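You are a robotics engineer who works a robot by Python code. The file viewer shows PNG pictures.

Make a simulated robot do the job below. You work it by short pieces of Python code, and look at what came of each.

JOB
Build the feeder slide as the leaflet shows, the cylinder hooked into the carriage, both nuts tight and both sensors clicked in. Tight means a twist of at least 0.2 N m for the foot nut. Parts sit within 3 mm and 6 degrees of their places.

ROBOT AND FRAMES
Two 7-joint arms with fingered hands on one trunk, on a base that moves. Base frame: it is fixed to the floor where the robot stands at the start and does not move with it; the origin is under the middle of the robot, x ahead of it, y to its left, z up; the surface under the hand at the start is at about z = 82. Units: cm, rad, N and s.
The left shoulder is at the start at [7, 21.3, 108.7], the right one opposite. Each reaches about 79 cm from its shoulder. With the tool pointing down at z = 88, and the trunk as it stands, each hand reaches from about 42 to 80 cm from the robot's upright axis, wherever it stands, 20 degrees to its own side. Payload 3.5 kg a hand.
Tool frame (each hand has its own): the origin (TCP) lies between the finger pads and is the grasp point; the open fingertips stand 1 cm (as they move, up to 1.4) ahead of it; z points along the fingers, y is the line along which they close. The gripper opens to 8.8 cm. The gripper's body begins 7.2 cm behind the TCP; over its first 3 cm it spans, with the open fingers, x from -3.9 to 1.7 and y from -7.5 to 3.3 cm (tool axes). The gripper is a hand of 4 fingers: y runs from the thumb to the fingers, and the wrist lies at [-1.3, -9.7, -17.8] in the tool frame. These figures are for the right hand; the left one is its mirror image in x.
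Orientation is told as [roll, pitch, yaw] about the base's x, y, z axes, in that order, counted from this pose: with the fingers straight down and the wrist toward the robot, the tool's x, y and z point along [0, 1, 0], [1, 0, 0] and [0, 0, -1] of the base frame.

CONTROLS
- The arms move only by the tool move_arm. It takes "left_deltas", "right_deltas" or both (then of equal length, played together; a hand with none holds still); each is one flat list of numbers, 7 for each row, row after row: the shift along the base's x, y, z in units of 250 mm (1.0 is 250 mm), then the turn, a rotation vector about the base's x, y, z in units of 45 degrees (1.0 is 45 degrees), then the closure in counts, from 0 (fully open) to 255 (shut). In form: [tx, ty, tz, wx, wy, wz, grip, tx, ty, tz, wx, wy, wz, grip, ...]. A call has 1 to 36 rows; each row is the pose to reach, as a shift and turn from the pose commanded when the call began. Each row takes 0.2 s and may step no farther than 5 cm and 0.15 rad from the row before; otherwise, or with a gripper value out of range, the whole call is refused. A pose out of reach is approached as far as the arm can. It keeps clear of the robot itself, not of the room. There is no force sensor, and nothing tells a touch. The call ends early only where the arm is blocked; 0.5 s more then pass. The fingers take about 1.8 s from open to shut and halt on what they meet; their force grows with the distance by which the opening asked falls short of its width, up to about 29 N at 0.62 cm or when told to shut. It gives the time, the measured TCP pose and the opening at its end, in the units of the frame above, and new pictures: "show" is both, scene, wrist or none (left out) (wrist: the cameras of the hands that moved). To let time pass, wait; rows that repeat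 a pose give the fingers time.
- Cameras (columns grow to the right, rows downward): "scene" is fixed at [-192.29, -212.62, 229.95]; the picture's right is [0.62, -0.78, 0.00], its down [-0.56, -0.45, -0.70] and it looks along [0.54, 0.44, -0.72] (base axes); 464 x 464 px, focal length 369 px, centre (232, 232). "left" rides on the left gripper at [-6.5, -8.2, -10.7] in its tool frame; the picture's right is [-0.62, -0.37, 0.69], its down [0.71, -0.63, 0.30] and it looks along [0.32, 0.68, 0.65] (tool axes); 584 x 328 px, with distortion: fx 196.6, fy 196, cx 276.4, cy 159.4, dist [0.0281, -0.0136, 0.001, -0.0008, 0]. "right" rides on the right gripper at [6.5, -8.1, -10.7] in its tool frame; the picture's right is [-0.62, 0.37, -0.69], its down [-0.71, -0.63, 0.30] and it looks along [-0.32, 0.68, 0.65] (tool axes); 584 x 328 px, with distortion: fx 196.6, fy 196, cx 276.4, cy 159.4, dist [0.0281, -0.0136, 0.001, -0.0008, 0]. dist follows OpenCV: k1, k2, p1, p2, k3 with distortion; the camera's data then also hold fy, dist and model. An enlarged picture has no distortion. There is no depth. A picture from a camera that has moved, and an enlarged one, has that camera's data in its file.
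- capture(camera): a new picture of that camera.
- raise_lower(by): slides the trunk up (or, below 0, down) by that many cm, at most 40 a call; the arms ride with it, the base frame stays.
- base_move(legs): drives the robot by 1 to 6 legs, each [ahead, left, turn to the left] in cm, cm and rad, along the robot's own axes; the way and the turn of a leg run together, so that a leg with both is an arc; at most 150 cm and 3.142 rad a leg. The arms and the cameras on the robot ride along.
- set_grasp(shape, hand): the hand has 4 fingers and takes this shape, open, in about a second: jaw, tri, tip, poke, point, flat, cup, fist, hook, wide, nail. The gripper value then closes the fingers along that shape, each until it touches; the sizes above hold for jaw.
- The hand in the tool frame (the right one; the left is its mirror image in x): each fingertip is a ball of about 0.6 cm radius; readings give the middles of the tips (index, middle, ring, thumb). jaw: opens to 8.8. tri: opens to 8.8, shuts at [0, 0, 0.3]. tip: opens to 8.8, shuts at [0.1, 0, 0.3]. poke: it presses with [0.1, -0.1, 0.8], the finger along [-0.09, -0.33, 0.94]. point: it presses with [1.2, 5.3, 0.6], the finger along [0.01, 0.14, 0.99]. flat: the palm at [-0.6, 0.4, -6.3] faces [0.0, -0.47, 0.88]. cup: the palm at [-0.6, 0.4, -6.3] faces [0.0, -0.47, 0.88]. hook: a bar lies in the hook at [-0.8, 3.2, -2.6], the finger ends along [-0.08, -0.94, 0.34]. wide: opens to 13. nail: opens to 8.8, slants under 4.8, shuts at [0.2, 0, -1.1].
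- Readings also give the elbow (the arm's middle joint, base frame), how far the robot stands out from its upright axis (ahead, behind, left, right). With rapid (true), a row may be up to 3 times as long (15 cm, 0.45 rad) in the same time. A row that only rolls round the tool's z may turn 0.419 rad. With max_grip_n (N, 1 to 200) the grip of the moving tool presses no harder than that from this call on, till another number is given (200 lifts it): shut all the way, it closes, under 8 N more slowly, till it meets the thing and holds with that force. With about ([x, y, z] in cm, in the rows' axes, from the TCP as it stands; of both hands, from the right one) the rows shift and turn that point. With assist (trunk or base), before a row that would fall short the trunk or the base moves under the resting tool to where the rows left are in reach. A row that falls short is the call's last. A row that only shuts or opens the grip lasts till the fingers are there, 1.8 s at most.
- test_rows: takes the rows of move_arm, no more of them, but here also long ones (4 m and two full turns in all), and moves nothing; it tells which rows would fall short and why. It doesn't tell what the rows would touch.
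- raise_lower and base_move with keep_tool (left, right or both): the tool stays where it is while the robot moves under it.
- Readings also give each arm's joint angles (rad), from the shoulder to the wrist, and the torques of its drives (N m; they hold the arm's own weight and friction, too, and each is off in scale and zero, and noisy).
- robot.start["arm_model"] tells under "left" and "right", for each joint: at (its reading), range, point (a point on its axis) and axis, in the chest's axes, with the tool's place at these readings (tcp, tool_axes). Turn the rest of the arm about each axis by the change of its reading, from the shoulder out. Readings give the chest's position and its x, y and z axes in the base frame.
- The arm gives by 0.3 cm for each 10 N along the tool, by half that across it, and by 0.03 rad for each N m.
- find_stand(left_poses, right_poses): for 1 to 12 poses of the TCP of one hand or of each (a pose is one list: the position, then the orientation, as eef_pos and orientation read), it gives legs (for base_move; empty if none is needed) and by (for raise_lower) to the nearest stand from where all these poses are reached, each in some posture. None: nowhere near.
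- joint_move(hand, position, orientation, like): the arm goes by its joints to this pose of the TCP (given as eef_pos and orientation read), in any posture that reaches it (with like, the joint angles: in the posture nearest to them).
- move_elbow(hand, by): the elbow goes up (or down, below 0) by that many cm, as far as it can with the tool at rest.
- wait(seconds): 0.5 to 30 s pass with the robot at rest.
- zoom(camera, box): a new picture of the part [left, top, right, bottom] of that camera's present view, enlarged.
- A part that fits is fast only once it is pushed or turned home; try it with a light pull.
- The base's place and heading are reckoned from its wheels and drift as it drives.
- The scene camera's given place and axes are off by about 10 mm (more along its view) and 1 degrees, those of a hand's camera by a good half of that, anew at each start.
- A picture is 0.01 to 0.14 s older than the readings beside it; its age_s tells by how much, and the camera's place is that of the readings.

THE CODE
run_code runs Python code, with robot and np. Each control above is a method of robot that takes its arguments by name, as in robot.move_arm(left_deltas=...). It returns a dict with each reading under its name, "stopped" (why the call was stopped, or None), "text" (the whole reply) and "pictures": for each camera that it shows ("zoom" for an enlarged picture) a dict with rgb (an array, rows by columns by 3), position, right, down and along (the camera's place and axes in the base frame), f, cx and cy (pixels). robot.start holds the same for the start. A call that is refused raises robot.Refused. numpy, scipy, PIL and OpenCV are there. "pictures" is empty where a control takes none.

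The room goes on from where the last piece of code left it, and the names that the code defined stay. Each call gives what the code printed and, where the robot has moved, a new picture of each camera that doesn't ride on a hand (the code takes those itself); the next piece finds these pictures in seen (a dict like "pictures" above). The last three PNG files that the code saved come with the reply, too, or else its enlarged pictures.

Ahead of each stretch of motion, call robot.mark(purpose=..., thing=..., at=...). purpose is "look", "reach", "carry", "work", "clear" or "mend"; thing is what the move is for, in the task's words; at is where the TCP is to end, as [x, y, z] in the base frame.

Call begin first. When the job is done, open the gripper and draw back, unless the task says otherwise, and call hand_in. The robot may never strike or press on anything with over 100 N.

Request:
begin()

```text
The code runs in /workdir/runs/start0.
time: 0.0
left_eef_pos: [53.97, 12.09, 113.92]
left_orientation: [0.0, 0.002, 0.0]
left_gripper_width: 8.75
left_shape: jaw
left_fingertips: [[-0.48, 4.88, 0.15], [0.89, 5.09, 0.32], [2.26, 4.97, 0.0], [-0.03, -4.96, 0.09]]
left_joint angles: [2.819, 0.176, 0.621, 1.593, 0.731, -0.574, -0.195]
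left_joint torques: [10.77, 1.02, 2.09, -5.25, -0.22, 0.47, 0.31]
left_elbow: [18.55, 24.93, 135.95]
right_eef_pos: [46.8, -31.01, 115.7]
right_orientation: [0.0, 0.002, 0.001]
right_gripper_width: 8.76
right_shape: jaw
right_fingertips: [[0.52, 4.89, 0.16], [-0.93, 5.04, 0.31], [-2.36, 5.04, -0.02], [0.03, -4.94, 0.09]]
right_joint angles: [2.965, -0.22, -0.782, 1.778, -0.852, -0.599, 0.086]
right_joint torques: [7.43, -1.44, -0.91, -5.58, 0.11, 0.43, 0.06]
right_elbow: [14.1, -16.75, 137.06]
trunk travel left (down, up): [-65.0, 19.0]
robot x, y, heading: [0.27, 0.39, 0.001]
stands out: [60.3, 26.5, 31.7, 36.9]
chest position: [0.27, 0.11, 108.53]
chest axes: [[1.0, 0.0, -0.0025], [0.0, 1.0, 0.0003], [0.0025, -0.0003, 1.0]]
at 0 s; pictures: scene
```

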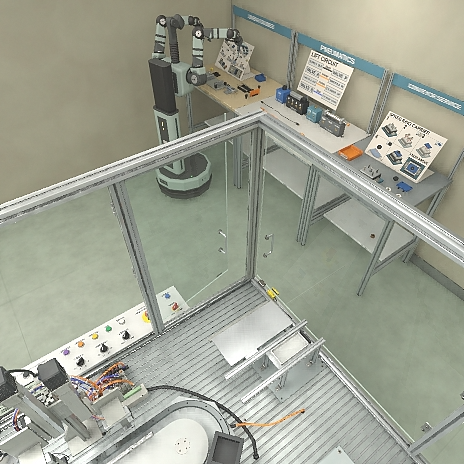

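```python
from PIL import Image
import json
print(robot.start.keys())
print(json.dumps(robot.start['arm_model'], default=str))
def save(p, name, scale=1):
    im=Image.fromarray(p['rgb'].astype('uint8'))
    if scale!=1: im=im.resize((int(im.width*scale),int(im.height*scale)),Image.LANCZOS)
    im.save(name)
r=robot.zoom(camera='scene',box=[190,25,280,115]); save(r['pictures']['zoom'],'z.png',2)
print({k:v for k,v in r['pictures']['zoom'].items() if k!='rgb'}, r['pictures']['zoom']['rgb'].shape)
l=robot.capture(camera='left'); save(l['pictures']['left'],'l.png',2)
rr=robot.capture(camera='right'); save(rr['pictures']['right'],'r.png',2)
print({k:v for k,v in l['pictures']['left'].items() if k!='rgb'})
print(l['text'])
```

```text
dict_keys(['stopped', 'text', 'time', 'left_eef_pos', 'left_orientation', 'left_gripper_width', 'left_shape', 'left_fingertips', 'left_joint angles', 'left_joint torques', 'left_elbow', 'right_eef_pos', 'right_orientation', 'right_gripper_width', 'right_shape', 'right_fingertips', 'right_joint angles', 'right_joint torques', 'right_elbow', 'trunk travel left (down, up)', 'robot x, y, heading', 'stands out', 'chest position', 'chest axes', 'pictures', 'arm_model'])
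{"left": {"at": [2.81871, 0.1768, 0.62099, 1.59261, 0.73112, -0.57386, -0.19583], "range": [[-1.15192, 2.96706], [-0.40143, 2.56563], [-2.56563, 2.56563], [0.03491, 2.51327], [-1.46608, 1.46608], [-2.00713, 2.00713], [-3.00197, 3.00197]], "point": [[6.73, 14.57, 0.03], [6.73, 21.32, 0.03], [9.47, 22.88, 8.3], [18.2, 24.86, 27.14], [36.82, 12.56, 25.86], [43.56, 13.32, 23.35], [46.88, 13.32, 18.97]], "axis": [[0.0, -1.0, 0.0003], [-0.9491, 0.0001, 0.315], [-0.3101, -0.1762, -0.9343], [0.5071, 0.8006, -0.3193], [0.3275, 0.1636, 0.9306], [0.1549, -0.9809, 0.118], [-0.605, 0.0003, 0.7963]], "slides": [false, false, false, false, false, false, false], "tcp": [53.31, 12.06, 5.61], "tool_axes": [[0.0001, 1.0, -0.0002], [1.0, -0.0001, 0.0039], [0.0039, -0.0002, -1.0]]}, "right": {"at": [2.96497, -0.21974, -0.78191, 1.77919, -0.8512, -0.59795, 0.08535], "range": [[-1.15192, 2.96706], [-0.40143, 2.56563], [-2.56563, 2.56563], [0.03491, 2.51327], [-1.46608, 1.46608], [-2.00713, 2.00713], [-3.00197, 3.00197]], "point": [[6.73, -14.51, 0.04], [6.73, -21.26, 0.04], [8.22, -19.33, 8.55], [13.81, -16.81, 28.48], [29.68, -32.51, 27.43], [36.53, -32.17, 25.13], [39.85, -32.17, 20.75]], "axis": [[0.0, -1.0, 0.0003], [0.9849, 0.0, -0.1732], [0.169, 0.2182, 0.9611], [0.6671, 0.6925, -0.2746], [-0.3154, -0.0713, -0.9463], [0.0678, -0.9963, 0.0525], [0.6048, -0.0008, -0.7964]], "slides": [false, false, false, false, false, false, false], "tcp": [46.28, -30.92, 7.38], "tool_axes": [[0.0001, 1.0, -0.0009], [1.0, -0.0001, 0.0037], [0.0037, -0.0009, -1.0]]}}
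{'position': array([-192.29, -212.62,  229.95]), 'right': array([ 0.6244, -0.7811,  0.    ]), 'down': array([-0.5597, -0.4475, -0.6975]), 'along': array([ 0.5448,  0.4355, -0.7166]), 'f': 1903.5, 'cx': 216.5, 'cy': 1067.2, 'age_s': 0.111} (464, 464, 3)
{'position': array([ 45.74,   5.54, 124.68]), 'right': array([-0.3687, -0.6198, -0.6928]), 'down': array([-0.6309,  0.7142, -0.3032]), 'along': array([ 0.6827,  0.3253, -0.6544]), 'f': 196.6, 'cx': 276.4, 'cy': 159.4, 'fy': 196.0, 'dist': array([ 0.0281, -0.0136,  0.001 , -0.0008,  0.    ]), 'model': 'radial', 'age_s': 0.124}
taken
at 0 s; pictures: z.png, l.png, r.png
```

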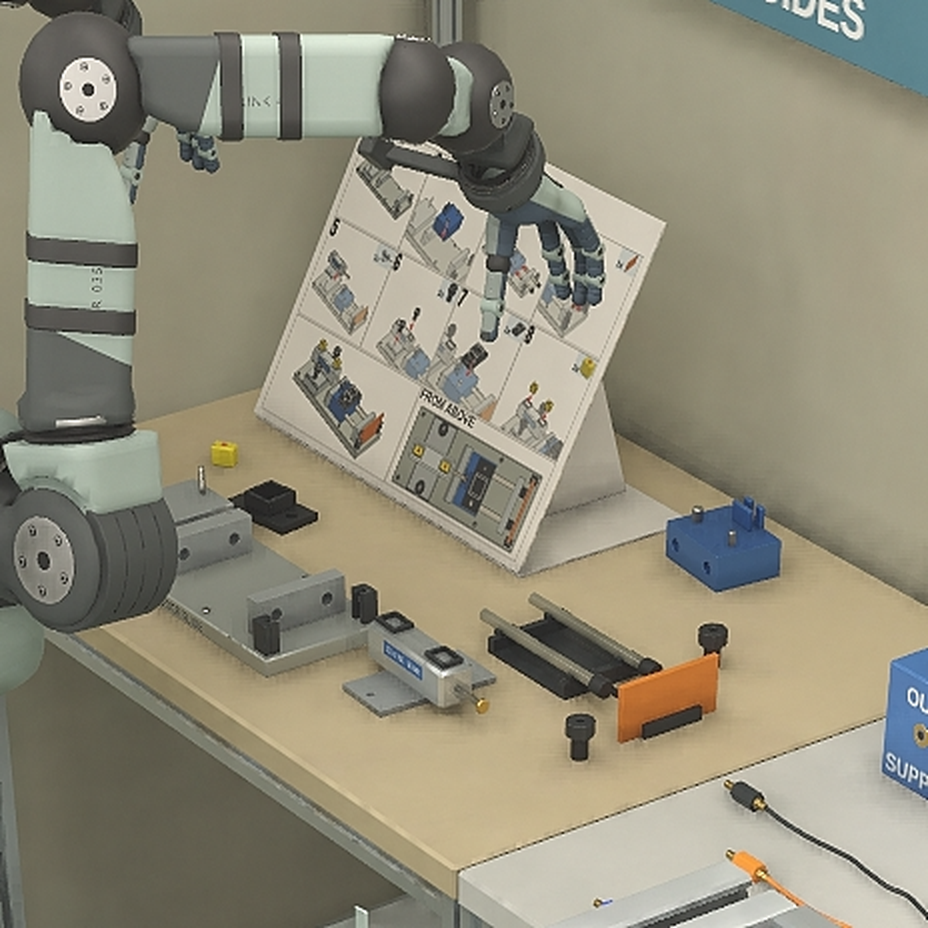

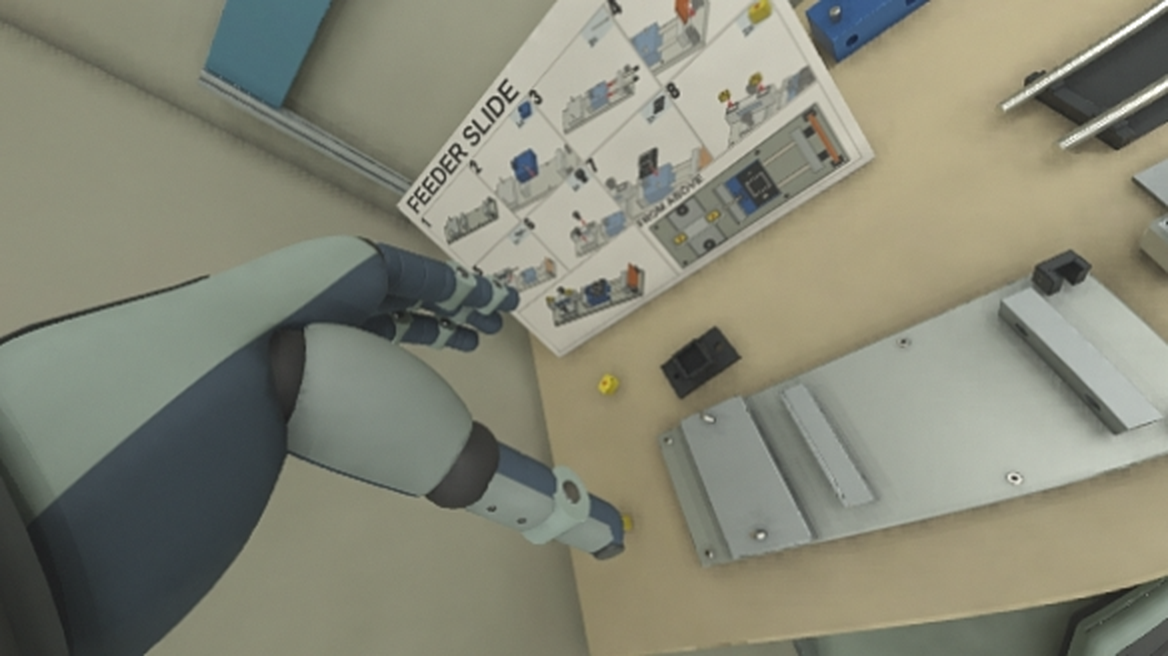

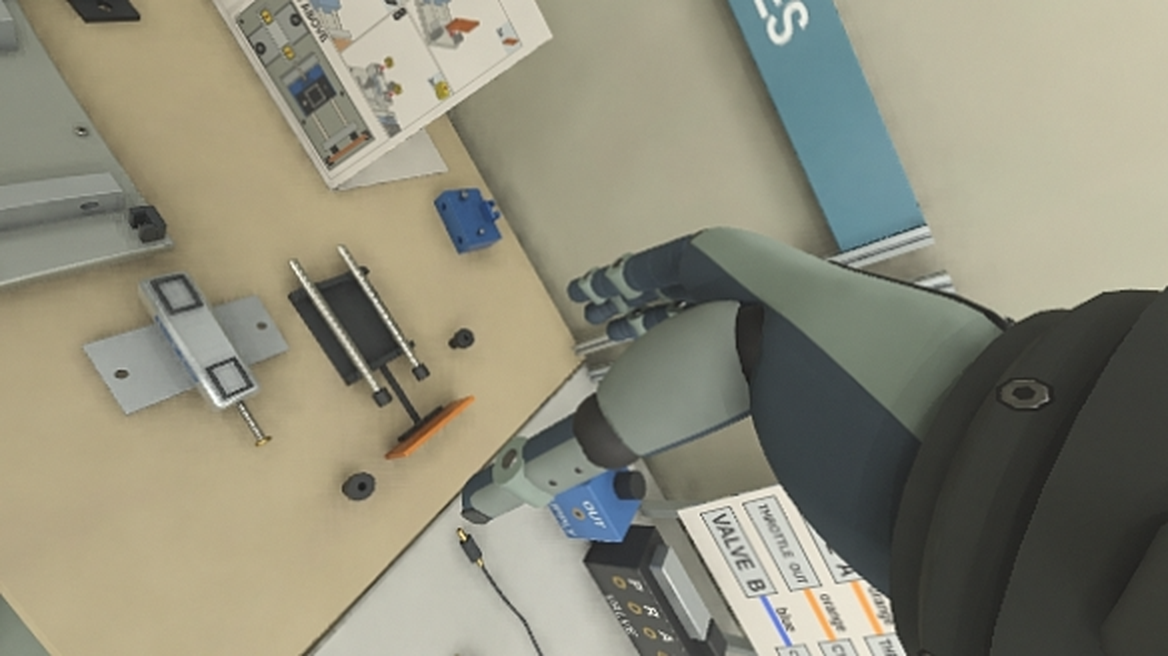

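```python
def Z(cam,box,name,scale=1):
    r=robot.zoom(camera=cam,box=box); p=r['pictures']['zoom']; 
    if name: save(p,name,scale)
    return p
p=Z('left',[195,0,445,185],'a.png',2)
print(p['rgb'].shape,{k:v for k,v in p.items() if k!='rgb'})
p=Z('left',[205,50,300,145],'b.png',2)
p=Z('left',[265,0,360,95],'c.png',2)
print(p['rgb'].shape,{k:v for k,v in p.items() if k!='rgb'})
```

```text
(327, 584, 3) {'position': array([ 45.74,   5.54, 124.68]), 'right': array([-0.3687, -0.6198, -0.6928]), 'down': array([-0.6309,  0.7142, -0.3032]), 'along': array([ 0.6827,  0.3253, -0.6544]), 'f': 349.4, 'cx': 215.2, 'cy': 281.7, 'age_s': 0.124}
(327, 584, 3) {'position': array([ 45.74,   5.54, 124.68]), 'right': array([-0.3687, -0.6198, -0.6928]), 'down': array([-0.6309,  0.7142, -0.3032]), 'along': array([ 0.6827,  0.3253, -0.6544]), 'f': 684.6, 'cx': 166.9, 'cy': 551.1, 'age_s': 0.124}
at 0 s; pictures: a.png, b.png, c.png
```

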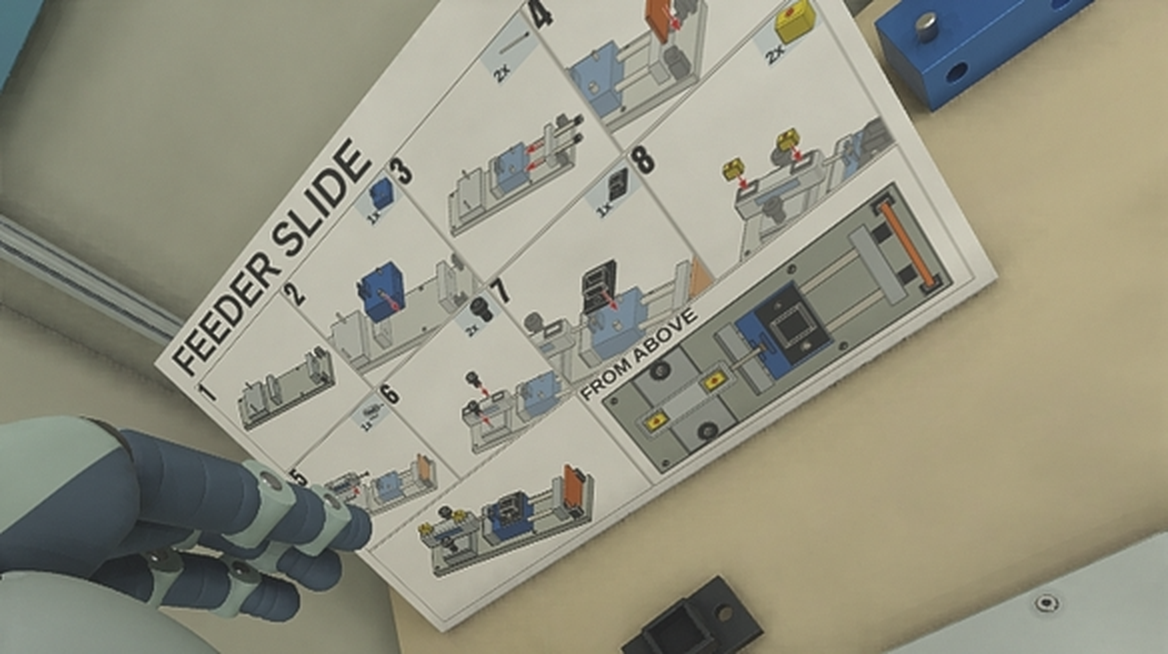

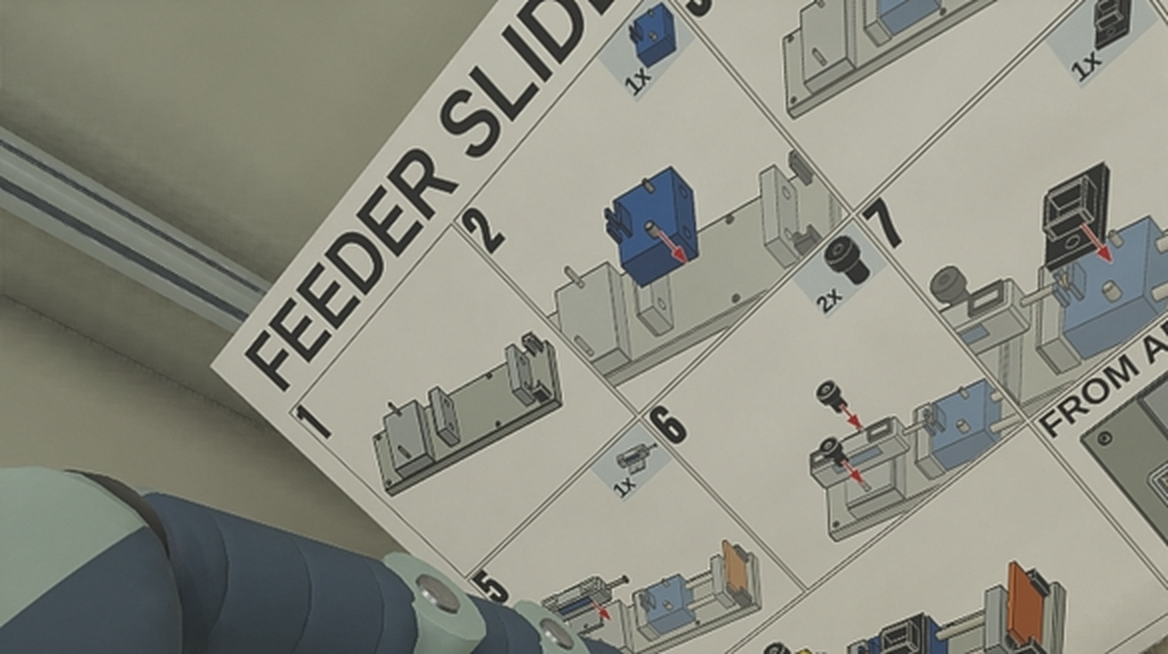

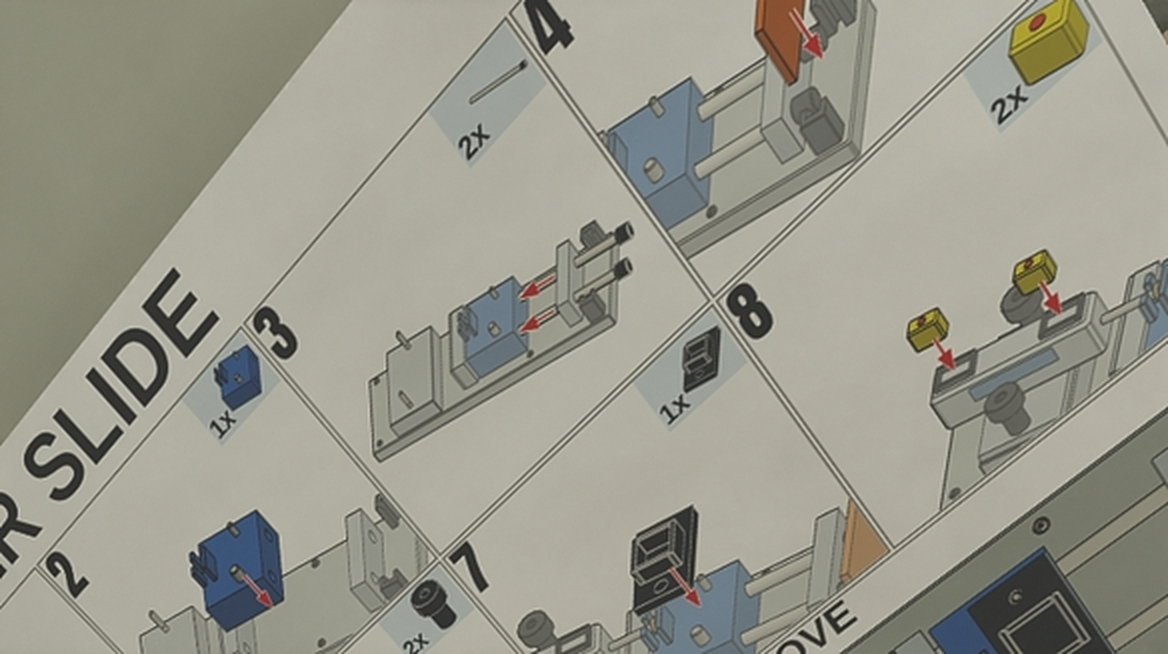

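```python
import cv2
def tiles(cam, box, zf=6.0):
    W,H=(464,464) if cam=='scene' else (584,328)
    w,h=W/zf,H/zf
    x0,y0,x1,y1=box
    nx=max(1,int(np.ceil((x1-x0-w)/(w*0.85)))+1); ny=max(1,int(np.ceil((y1-y0-h)/(h*0.85)))+1)
    xs=np.linspace(x0,x1-w,nx) if nx>1 else [(x0+x1-w)/2]
    ys=np.linspace(y0,y1-h,ny) if ny>1 else [(y0+y1-h)/2]
    out=[]
    for y in ys:
        for x in xs:
            x=min(max(x,0),W-w); y=min(max(y,0),H-h)
            out.append(robot.zoom(camera=cam,box=[float(x),float(y),float(x+w),float(y+h)])['pictures']['zoom'])
    return out
def proj(p,P):
    P=np.asarray(P,float); d=P-p['position']
    x=d@p['right']; y=d@p['down']; z=d@p['along']
    x=x/z; y=y/z
    if 'dist' in p and p['dist'] is not None:
        k1,k2,p1,p2,k3=p['dist']; r2=x*x+y*y
        rad=1+k1*r2+k2*r2*r2+k3*r2**3
        x,y=x*rad+2*p1*x*y+p2*(r2+2*x*x), y*rad+p1*(r2+2*y*y)+2*p2*x*y
    return np.stack([p['f']*x+p['cx'], p.get('fy',p['f'])*y+p['cy']],-1), z
def ray(p,u,v):
    if 'dist' in p and p['dist'] is not None:
        K=np.array([[p['f'],0,p['cx']],[0,p['fy'],p['cy']],[0,0,1]])
        x,y=cv2.undistortPoints(np.array([[[u,v]]],float),K,np.array(p['dist'],float))[0,0]
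    else:
        x=(u-p['cx'])/p['f']; y=(v-p['cy'])/p.get('fy',p['f'])
    d=x*p['right']+y*p['down']+p['along']
    return d/np.linalg.norm(d)
def onz(p,u,v,z):
    d=ray(p,u,v); return p['position']+d*(z-p['position'][2])/d[2]
def sample(ts,P):
    out=np.zeros(P.shape[:2]+(3,),np.float32); wt=np.zeros(P.shape[:2],np.float32)
    for p in ts:
        uv,z=proj(p,P); H,W=p['rgb'].shape[:2]
        u=uv[...,0].astype(np.float32); v=uv[...,1].astype(np.float32)
        w=np.clip(np.minimum(np.minimum(u,W-1-u),np.minimum(v,H-1-v)),0,30)*(z>0)
        w=(w*(p['f']/200)**4).astype(np.float32)
        if w.max()<=0: continue
        im=cv2.remap(p['rgb'].astype(np.float32),u-0.5,v-0.5,cv2.INTER_CUBIC,borderMode=cv2.BORDER_REPLICATE)
        out+=im*w[...,None]; wt+=w
    return np.clip(out/np.maximum(wt,1e-6)[...,None],0,255).astype(np.uint8)
def vview(ts,target,f,W=1000,H=800,up=(0,0,1)):
    c=ts[0]['position']; a=np.asarray(target,float)-c; a/=np.linalg.norm(a)
    r=np.cross(a,up); r/=np.linalg.norm(r); d=np.cross(a,r)
    u,v=np.meshgrid(np.arange(W)+0.0,np.arange(H)+0.0)
    P=c+a+((u-W/2)/f)[...,None]*r+((v-H/2)/f)[...,None]*d
    return dict(rgb=sample(ts,P),position=c,right=r,down=d,along=a,f=f,cx=W/2,cy=H/2)
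def tri(obs):
    A=np.zeros((3,3));b=np.zeros(3)
    for p,u,v in obs:
        d=ray(p,u,v);M=np.eye(3)-np.outer(d,d);A+=M;b+=M@p['position']
    X=np.linalg.solve(A,b)
    return X,[float(np.linalg.norm(np.cross(X-p['position'],ray(p,u,v)))) for p,u,v in obs]
L0=l['pictures']['left']; R0=rr['pictures']['right']
TL=tiles('left',[190,0,584,300])
TR=tiles('right',[0,0,290,280])
print(len(TL),len(TR), TL[0]['f'])
# leaflet corners in left picture
cs=[(399/2,208/2),(559/2,357/2),(875/2,157/2)]
for c in cs: print(onz(L0,*c,82))
print(onz(R0,333/2,189/2,82))
print(tri([(L0,875/2,157/2),(R0,333/2,189/2)]))
```

```text
35 24 1187.3
[188.58038189  57.54729184  82.        ]
[83.54201283 29.19313731 82.        ]
[ 70.82219178 -12.79029943  82.        ]
[ 71.28336409 -12.58395687  82.        ]
(array([ 70.78192472, -12.68801515,  82.39985117]), [0.17068853821877872, 0.17068853821878185])
at 0 s; pictures: 064_zoom.png, 065_zoom.png, 066_zoom.png
```

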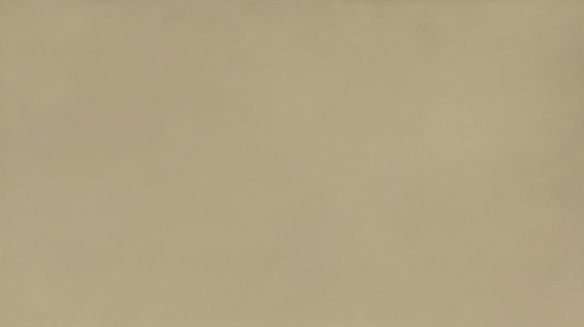

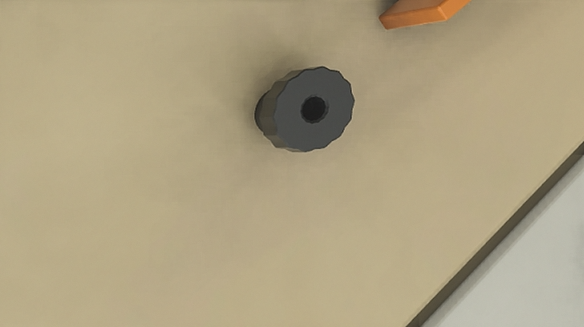

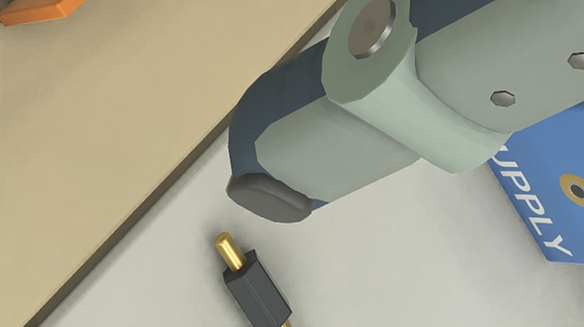

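```python
BL=onz(L0,559/2,357/2,82.3); BR=onz(L0,875/2,157/2,82.3)
e=(BR-BL); Wd=np.linalg.norm(e); e/=Wd
d=ray(L0,399/2,208/2); t=((BL-L0['position'])@e)/(d@e); TLc=L0['position']+t*d
print(BL,BR,TLc,Wd,np.linalg.norm(TLc-BL))
upv=TLc-BL; Hd=np.linalg.norm(upv); upv/=Hd
def leaf(ts,u0,u1,v0,v1,W=1400):
    H=int(W*(v1-v0)*Hd/((u1-u0)*Wd))
    u,v=np.meshgrid(np.linspace(u0,u1,W),np.linspace(v0,v1,H))
    P=TLc+u[...,None]*e*Wd-v[...,None]*upv*Hd
    return sample(ts,P)
Image.fromarray(leaf(TL,0,1,0,1,1500)).save('a.png')
Image.fromarray(leaf(TR,0.4,1,0,1,1000)).save('b.png')
```

```text
[83.27630046 29.02687814 82.3       ] [ 70.64588771 -12.66145478  82.3       ] [ 97.99769761  24.56670166 109.06565828] 43.559665149133316 30.87091141426641
at 0 s; pictures: a.png, b.png
```

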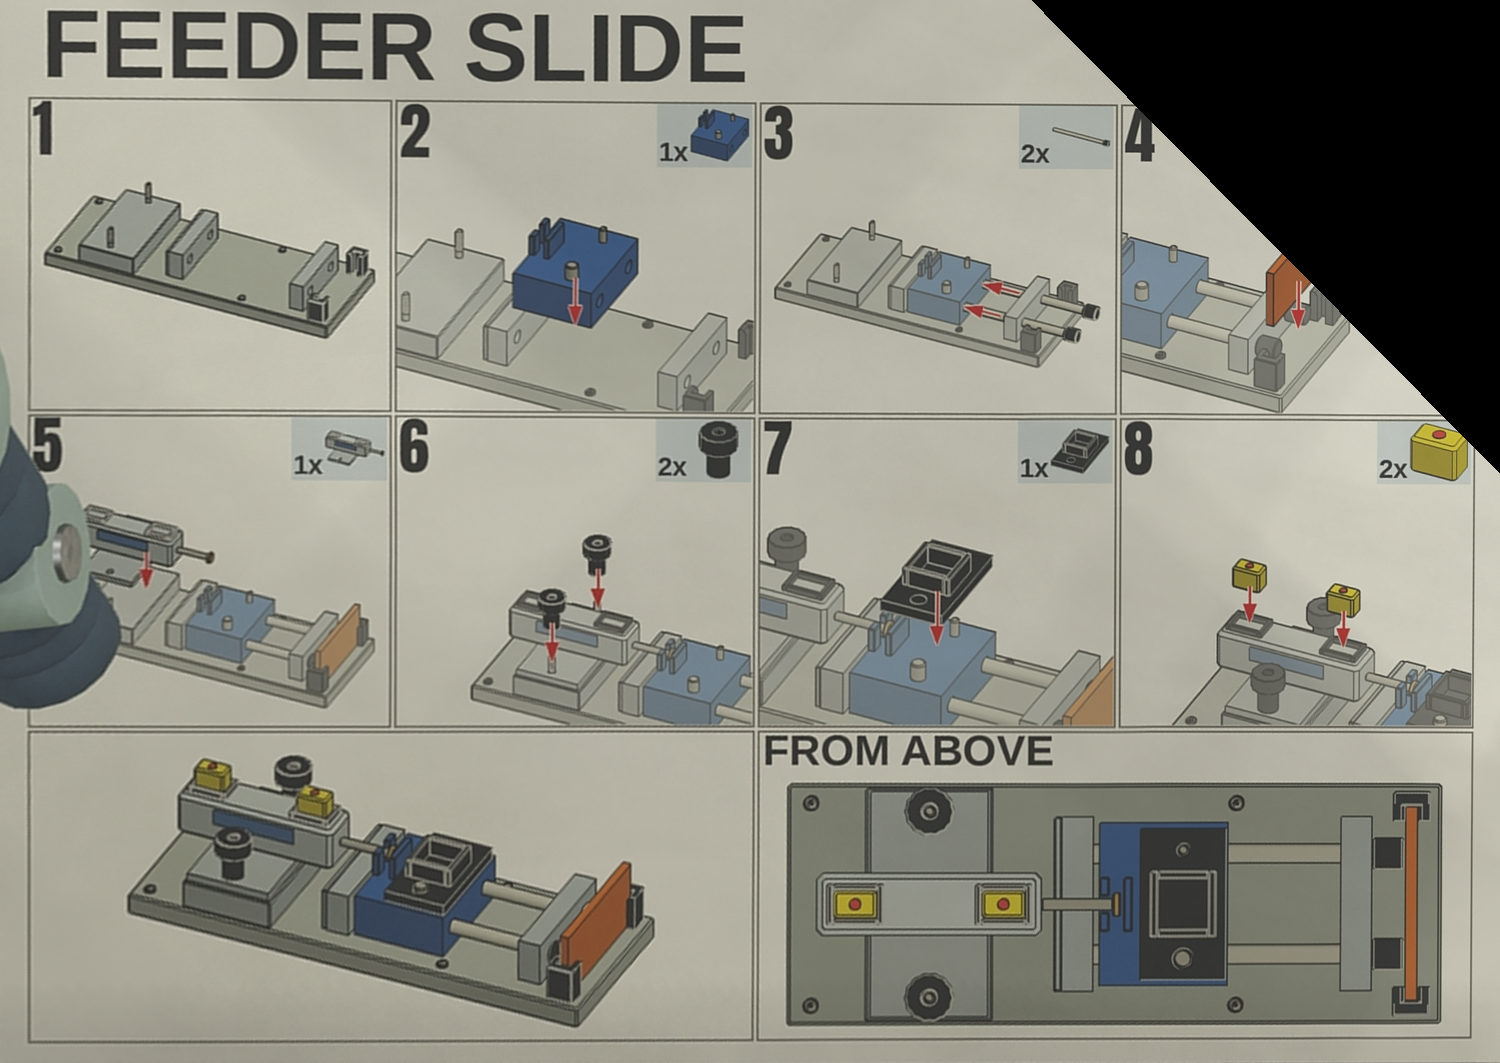

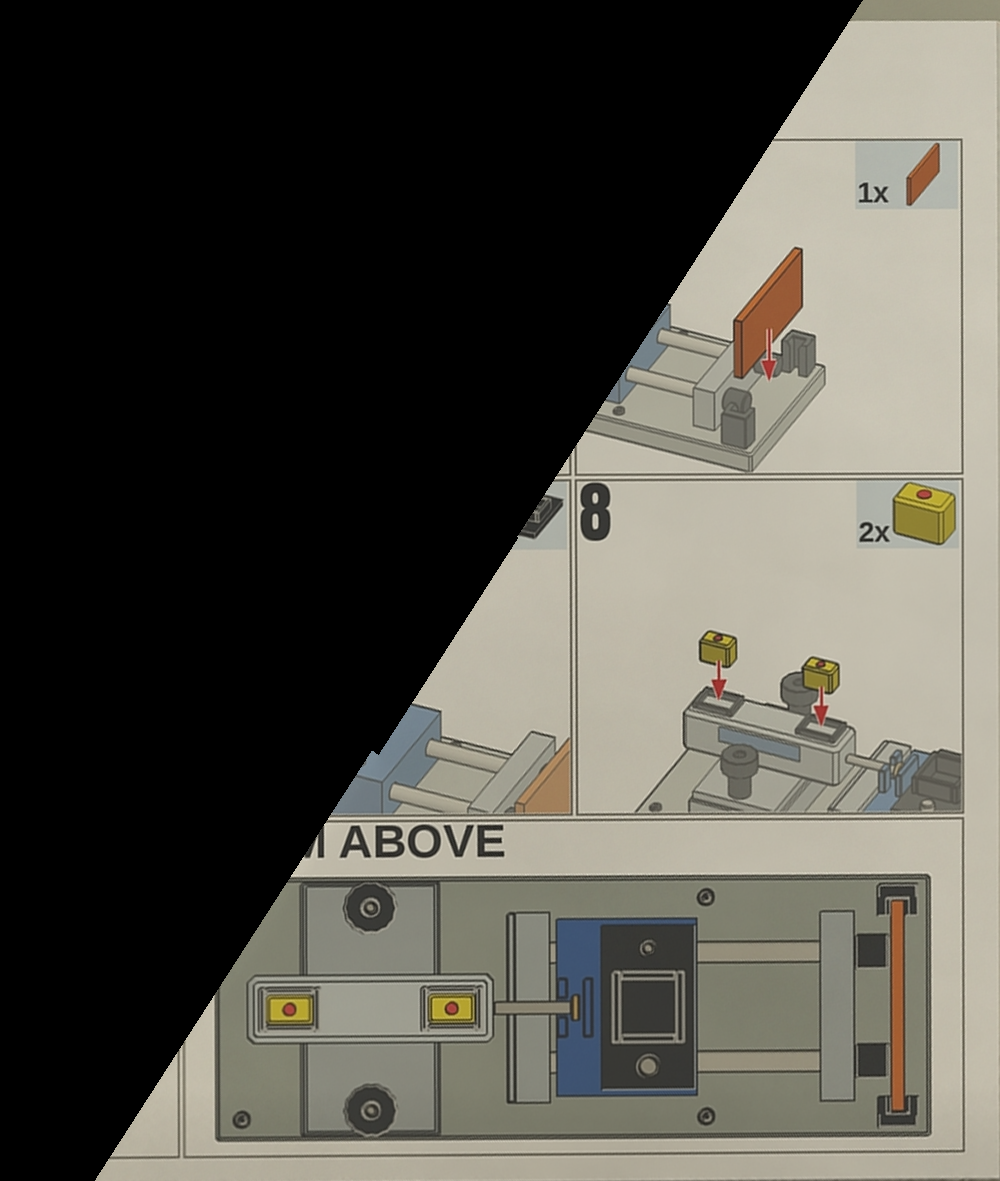

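```python
Image.fromarray(leaf(TL,0.5,1,0.69,0.99,1500)).save('a.png')
Image.fromarray(leaf(TL,0.02,0.5,0.69,0.99,1500)).save('b.png')
Image.fromarray(leaf(TL,0.25,0.76,0.09,0.69,1400)).save('c.png')
```

```text
at 0 s; pictures: a.png, b.png, c.png
```

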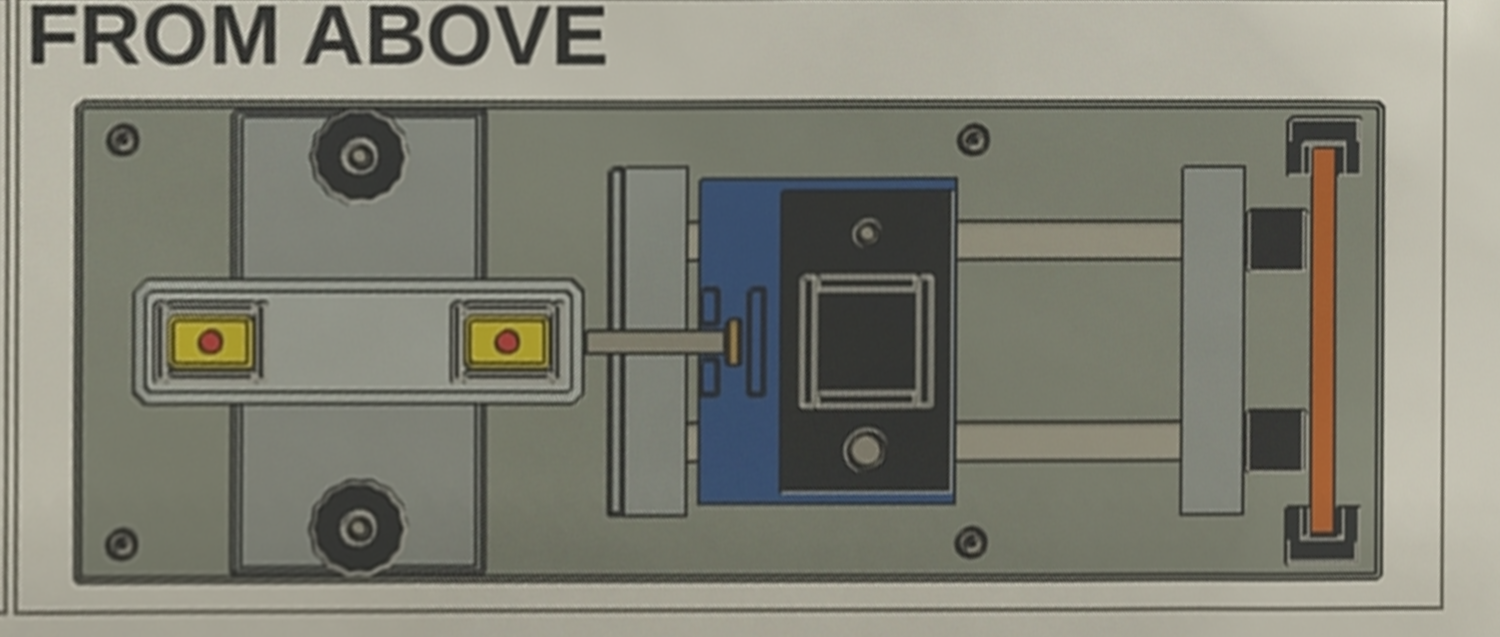

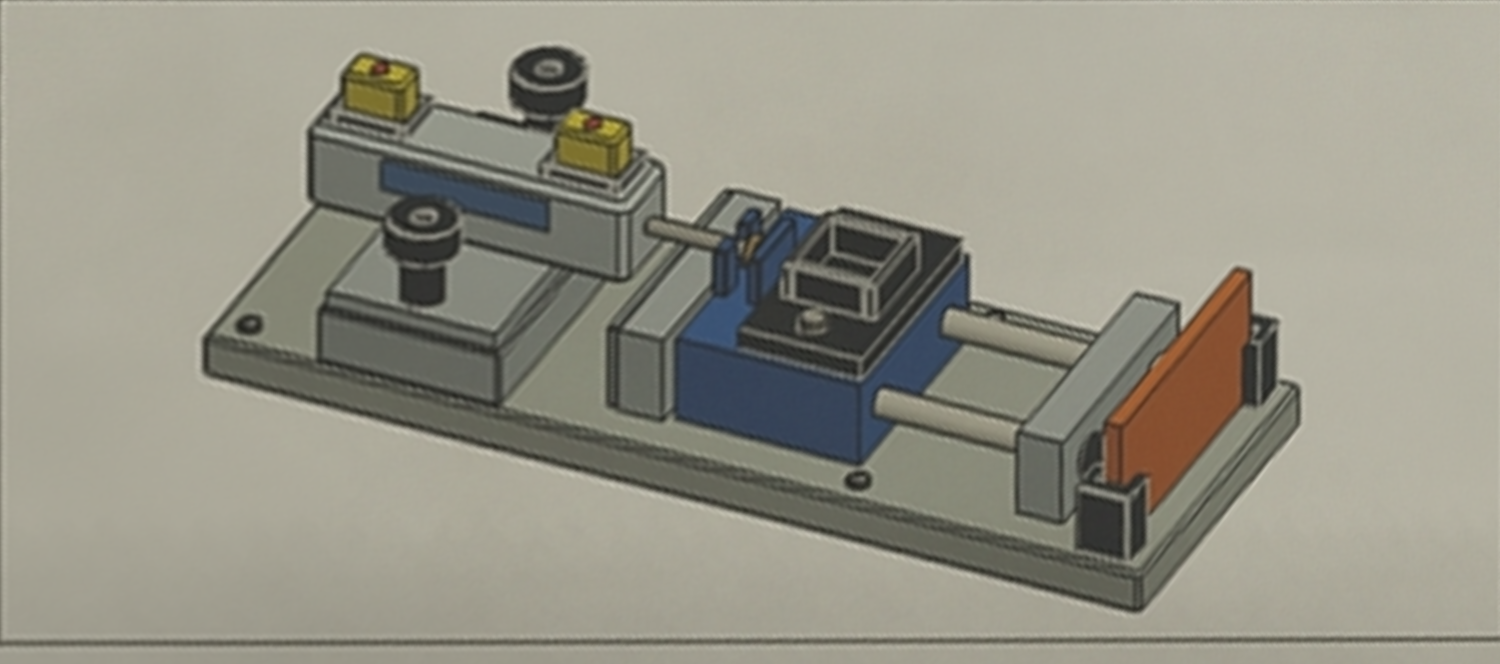

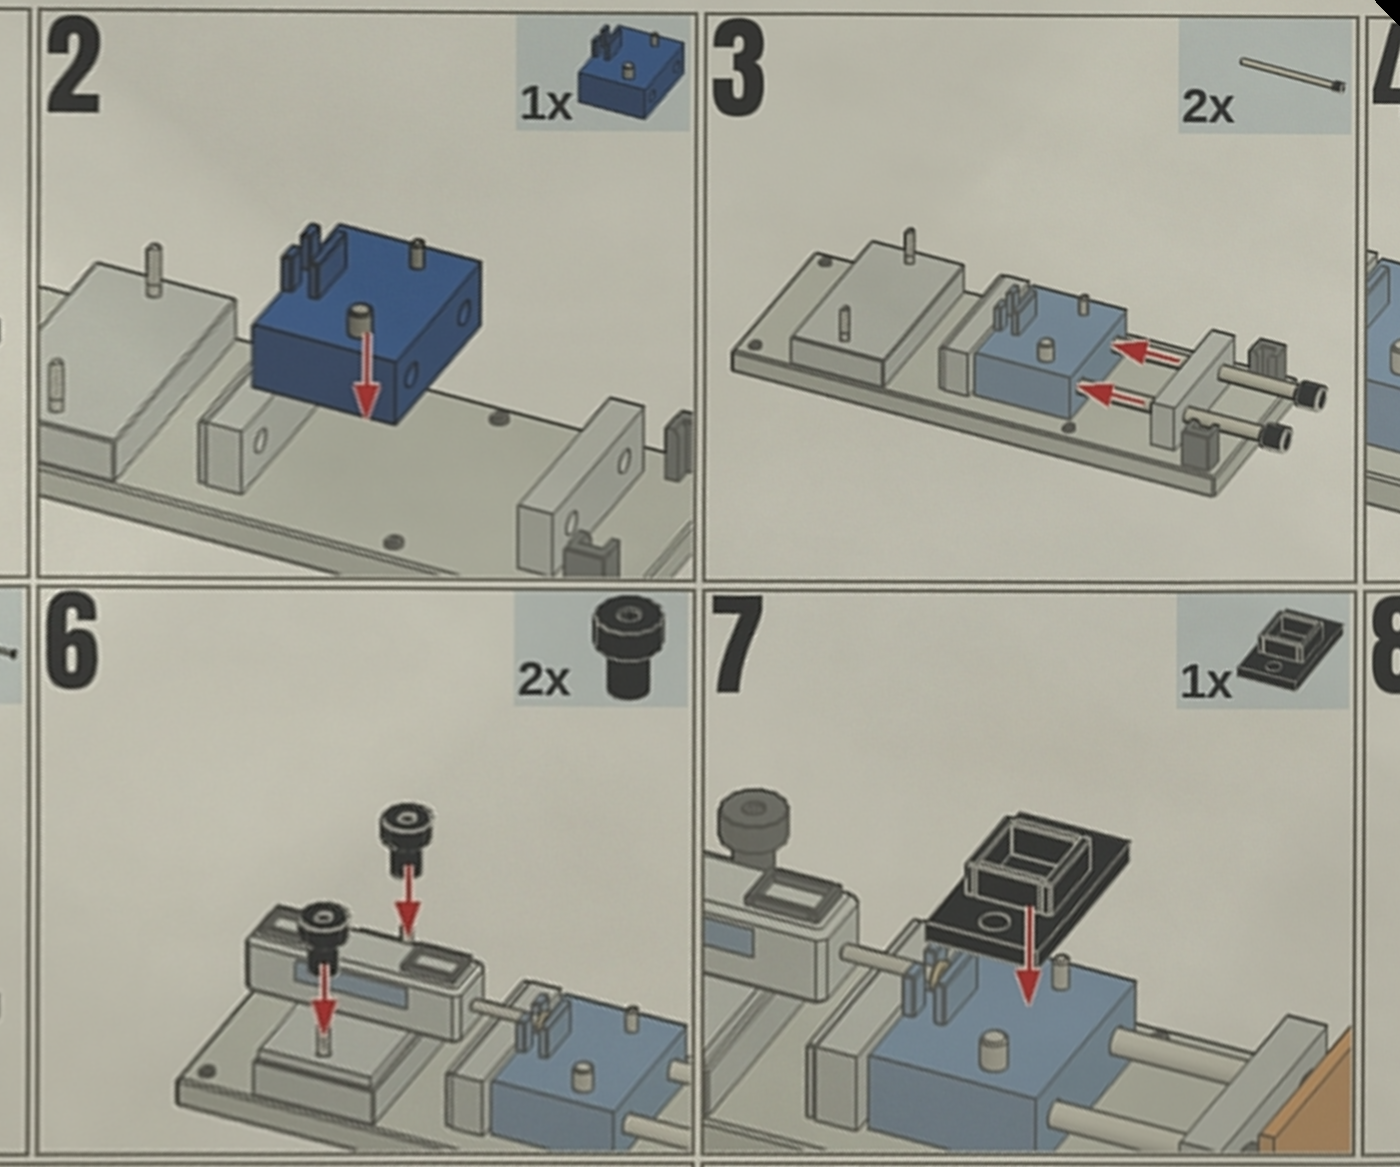

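```python
def ortho(ts,x0,x1,y0,y1,z,s=25,grid=5):
    # picture: up = +x, right = -y
    W=int((y1-y0)*s);H=int((x1-x0)*s)
    u,v=np.meshgrid(np.arange(W),np.arange(H))
    P=np.stack([x1-v/s,y1-u/s,np.full(u.shape,z,float)],-1)
    im=np.ascontiguousarray(sample(ts,P))
    if grid:
        for x in np.arange(np.ceil(x0/grid)*grid,x1,grid):
            v=int((x1-x)*s); cv2.line(im,(0,v),(12,v),(255,0,0),1); cv2.putText(im,'%g'%x,(14,v+4),0,0.45,(255,0,0),1)
            for y in np.arange(np.ceil(y0/grid)*grid,y1,grid):
                cv2.drawMarker(im,(int((y1-y)*s),v),(255,0,0),cv2.MARKER_CROSS,5,1)
        for y in np.arange(np.ceil(y0/grid)*grid,y1,grid):
            u=int((y1-y)*s); cv2.line(im,(u,0),(u,12),(255,0,0),1); cv2.putText(im,'%g'%y,(u-8,26),0,0.45,(255,0,0),1)
    return im
def S(im,name): Image.fromarray(im['rgb'] if isinstance(im,dict) else im).save(name)
S(ortho(TL,35,95,-45,35,82,s=18),'a.png')
S(ortho(TR,35,95,-55,25,82,s=18),'b.png')
TS=tiles('scene',[190,45,280,115])
S(vview(TS,[58,-12,82],5000,1400,1000),'c.png')
```

```text
at 0 s; pictures: a.png, b.png, c.png
```

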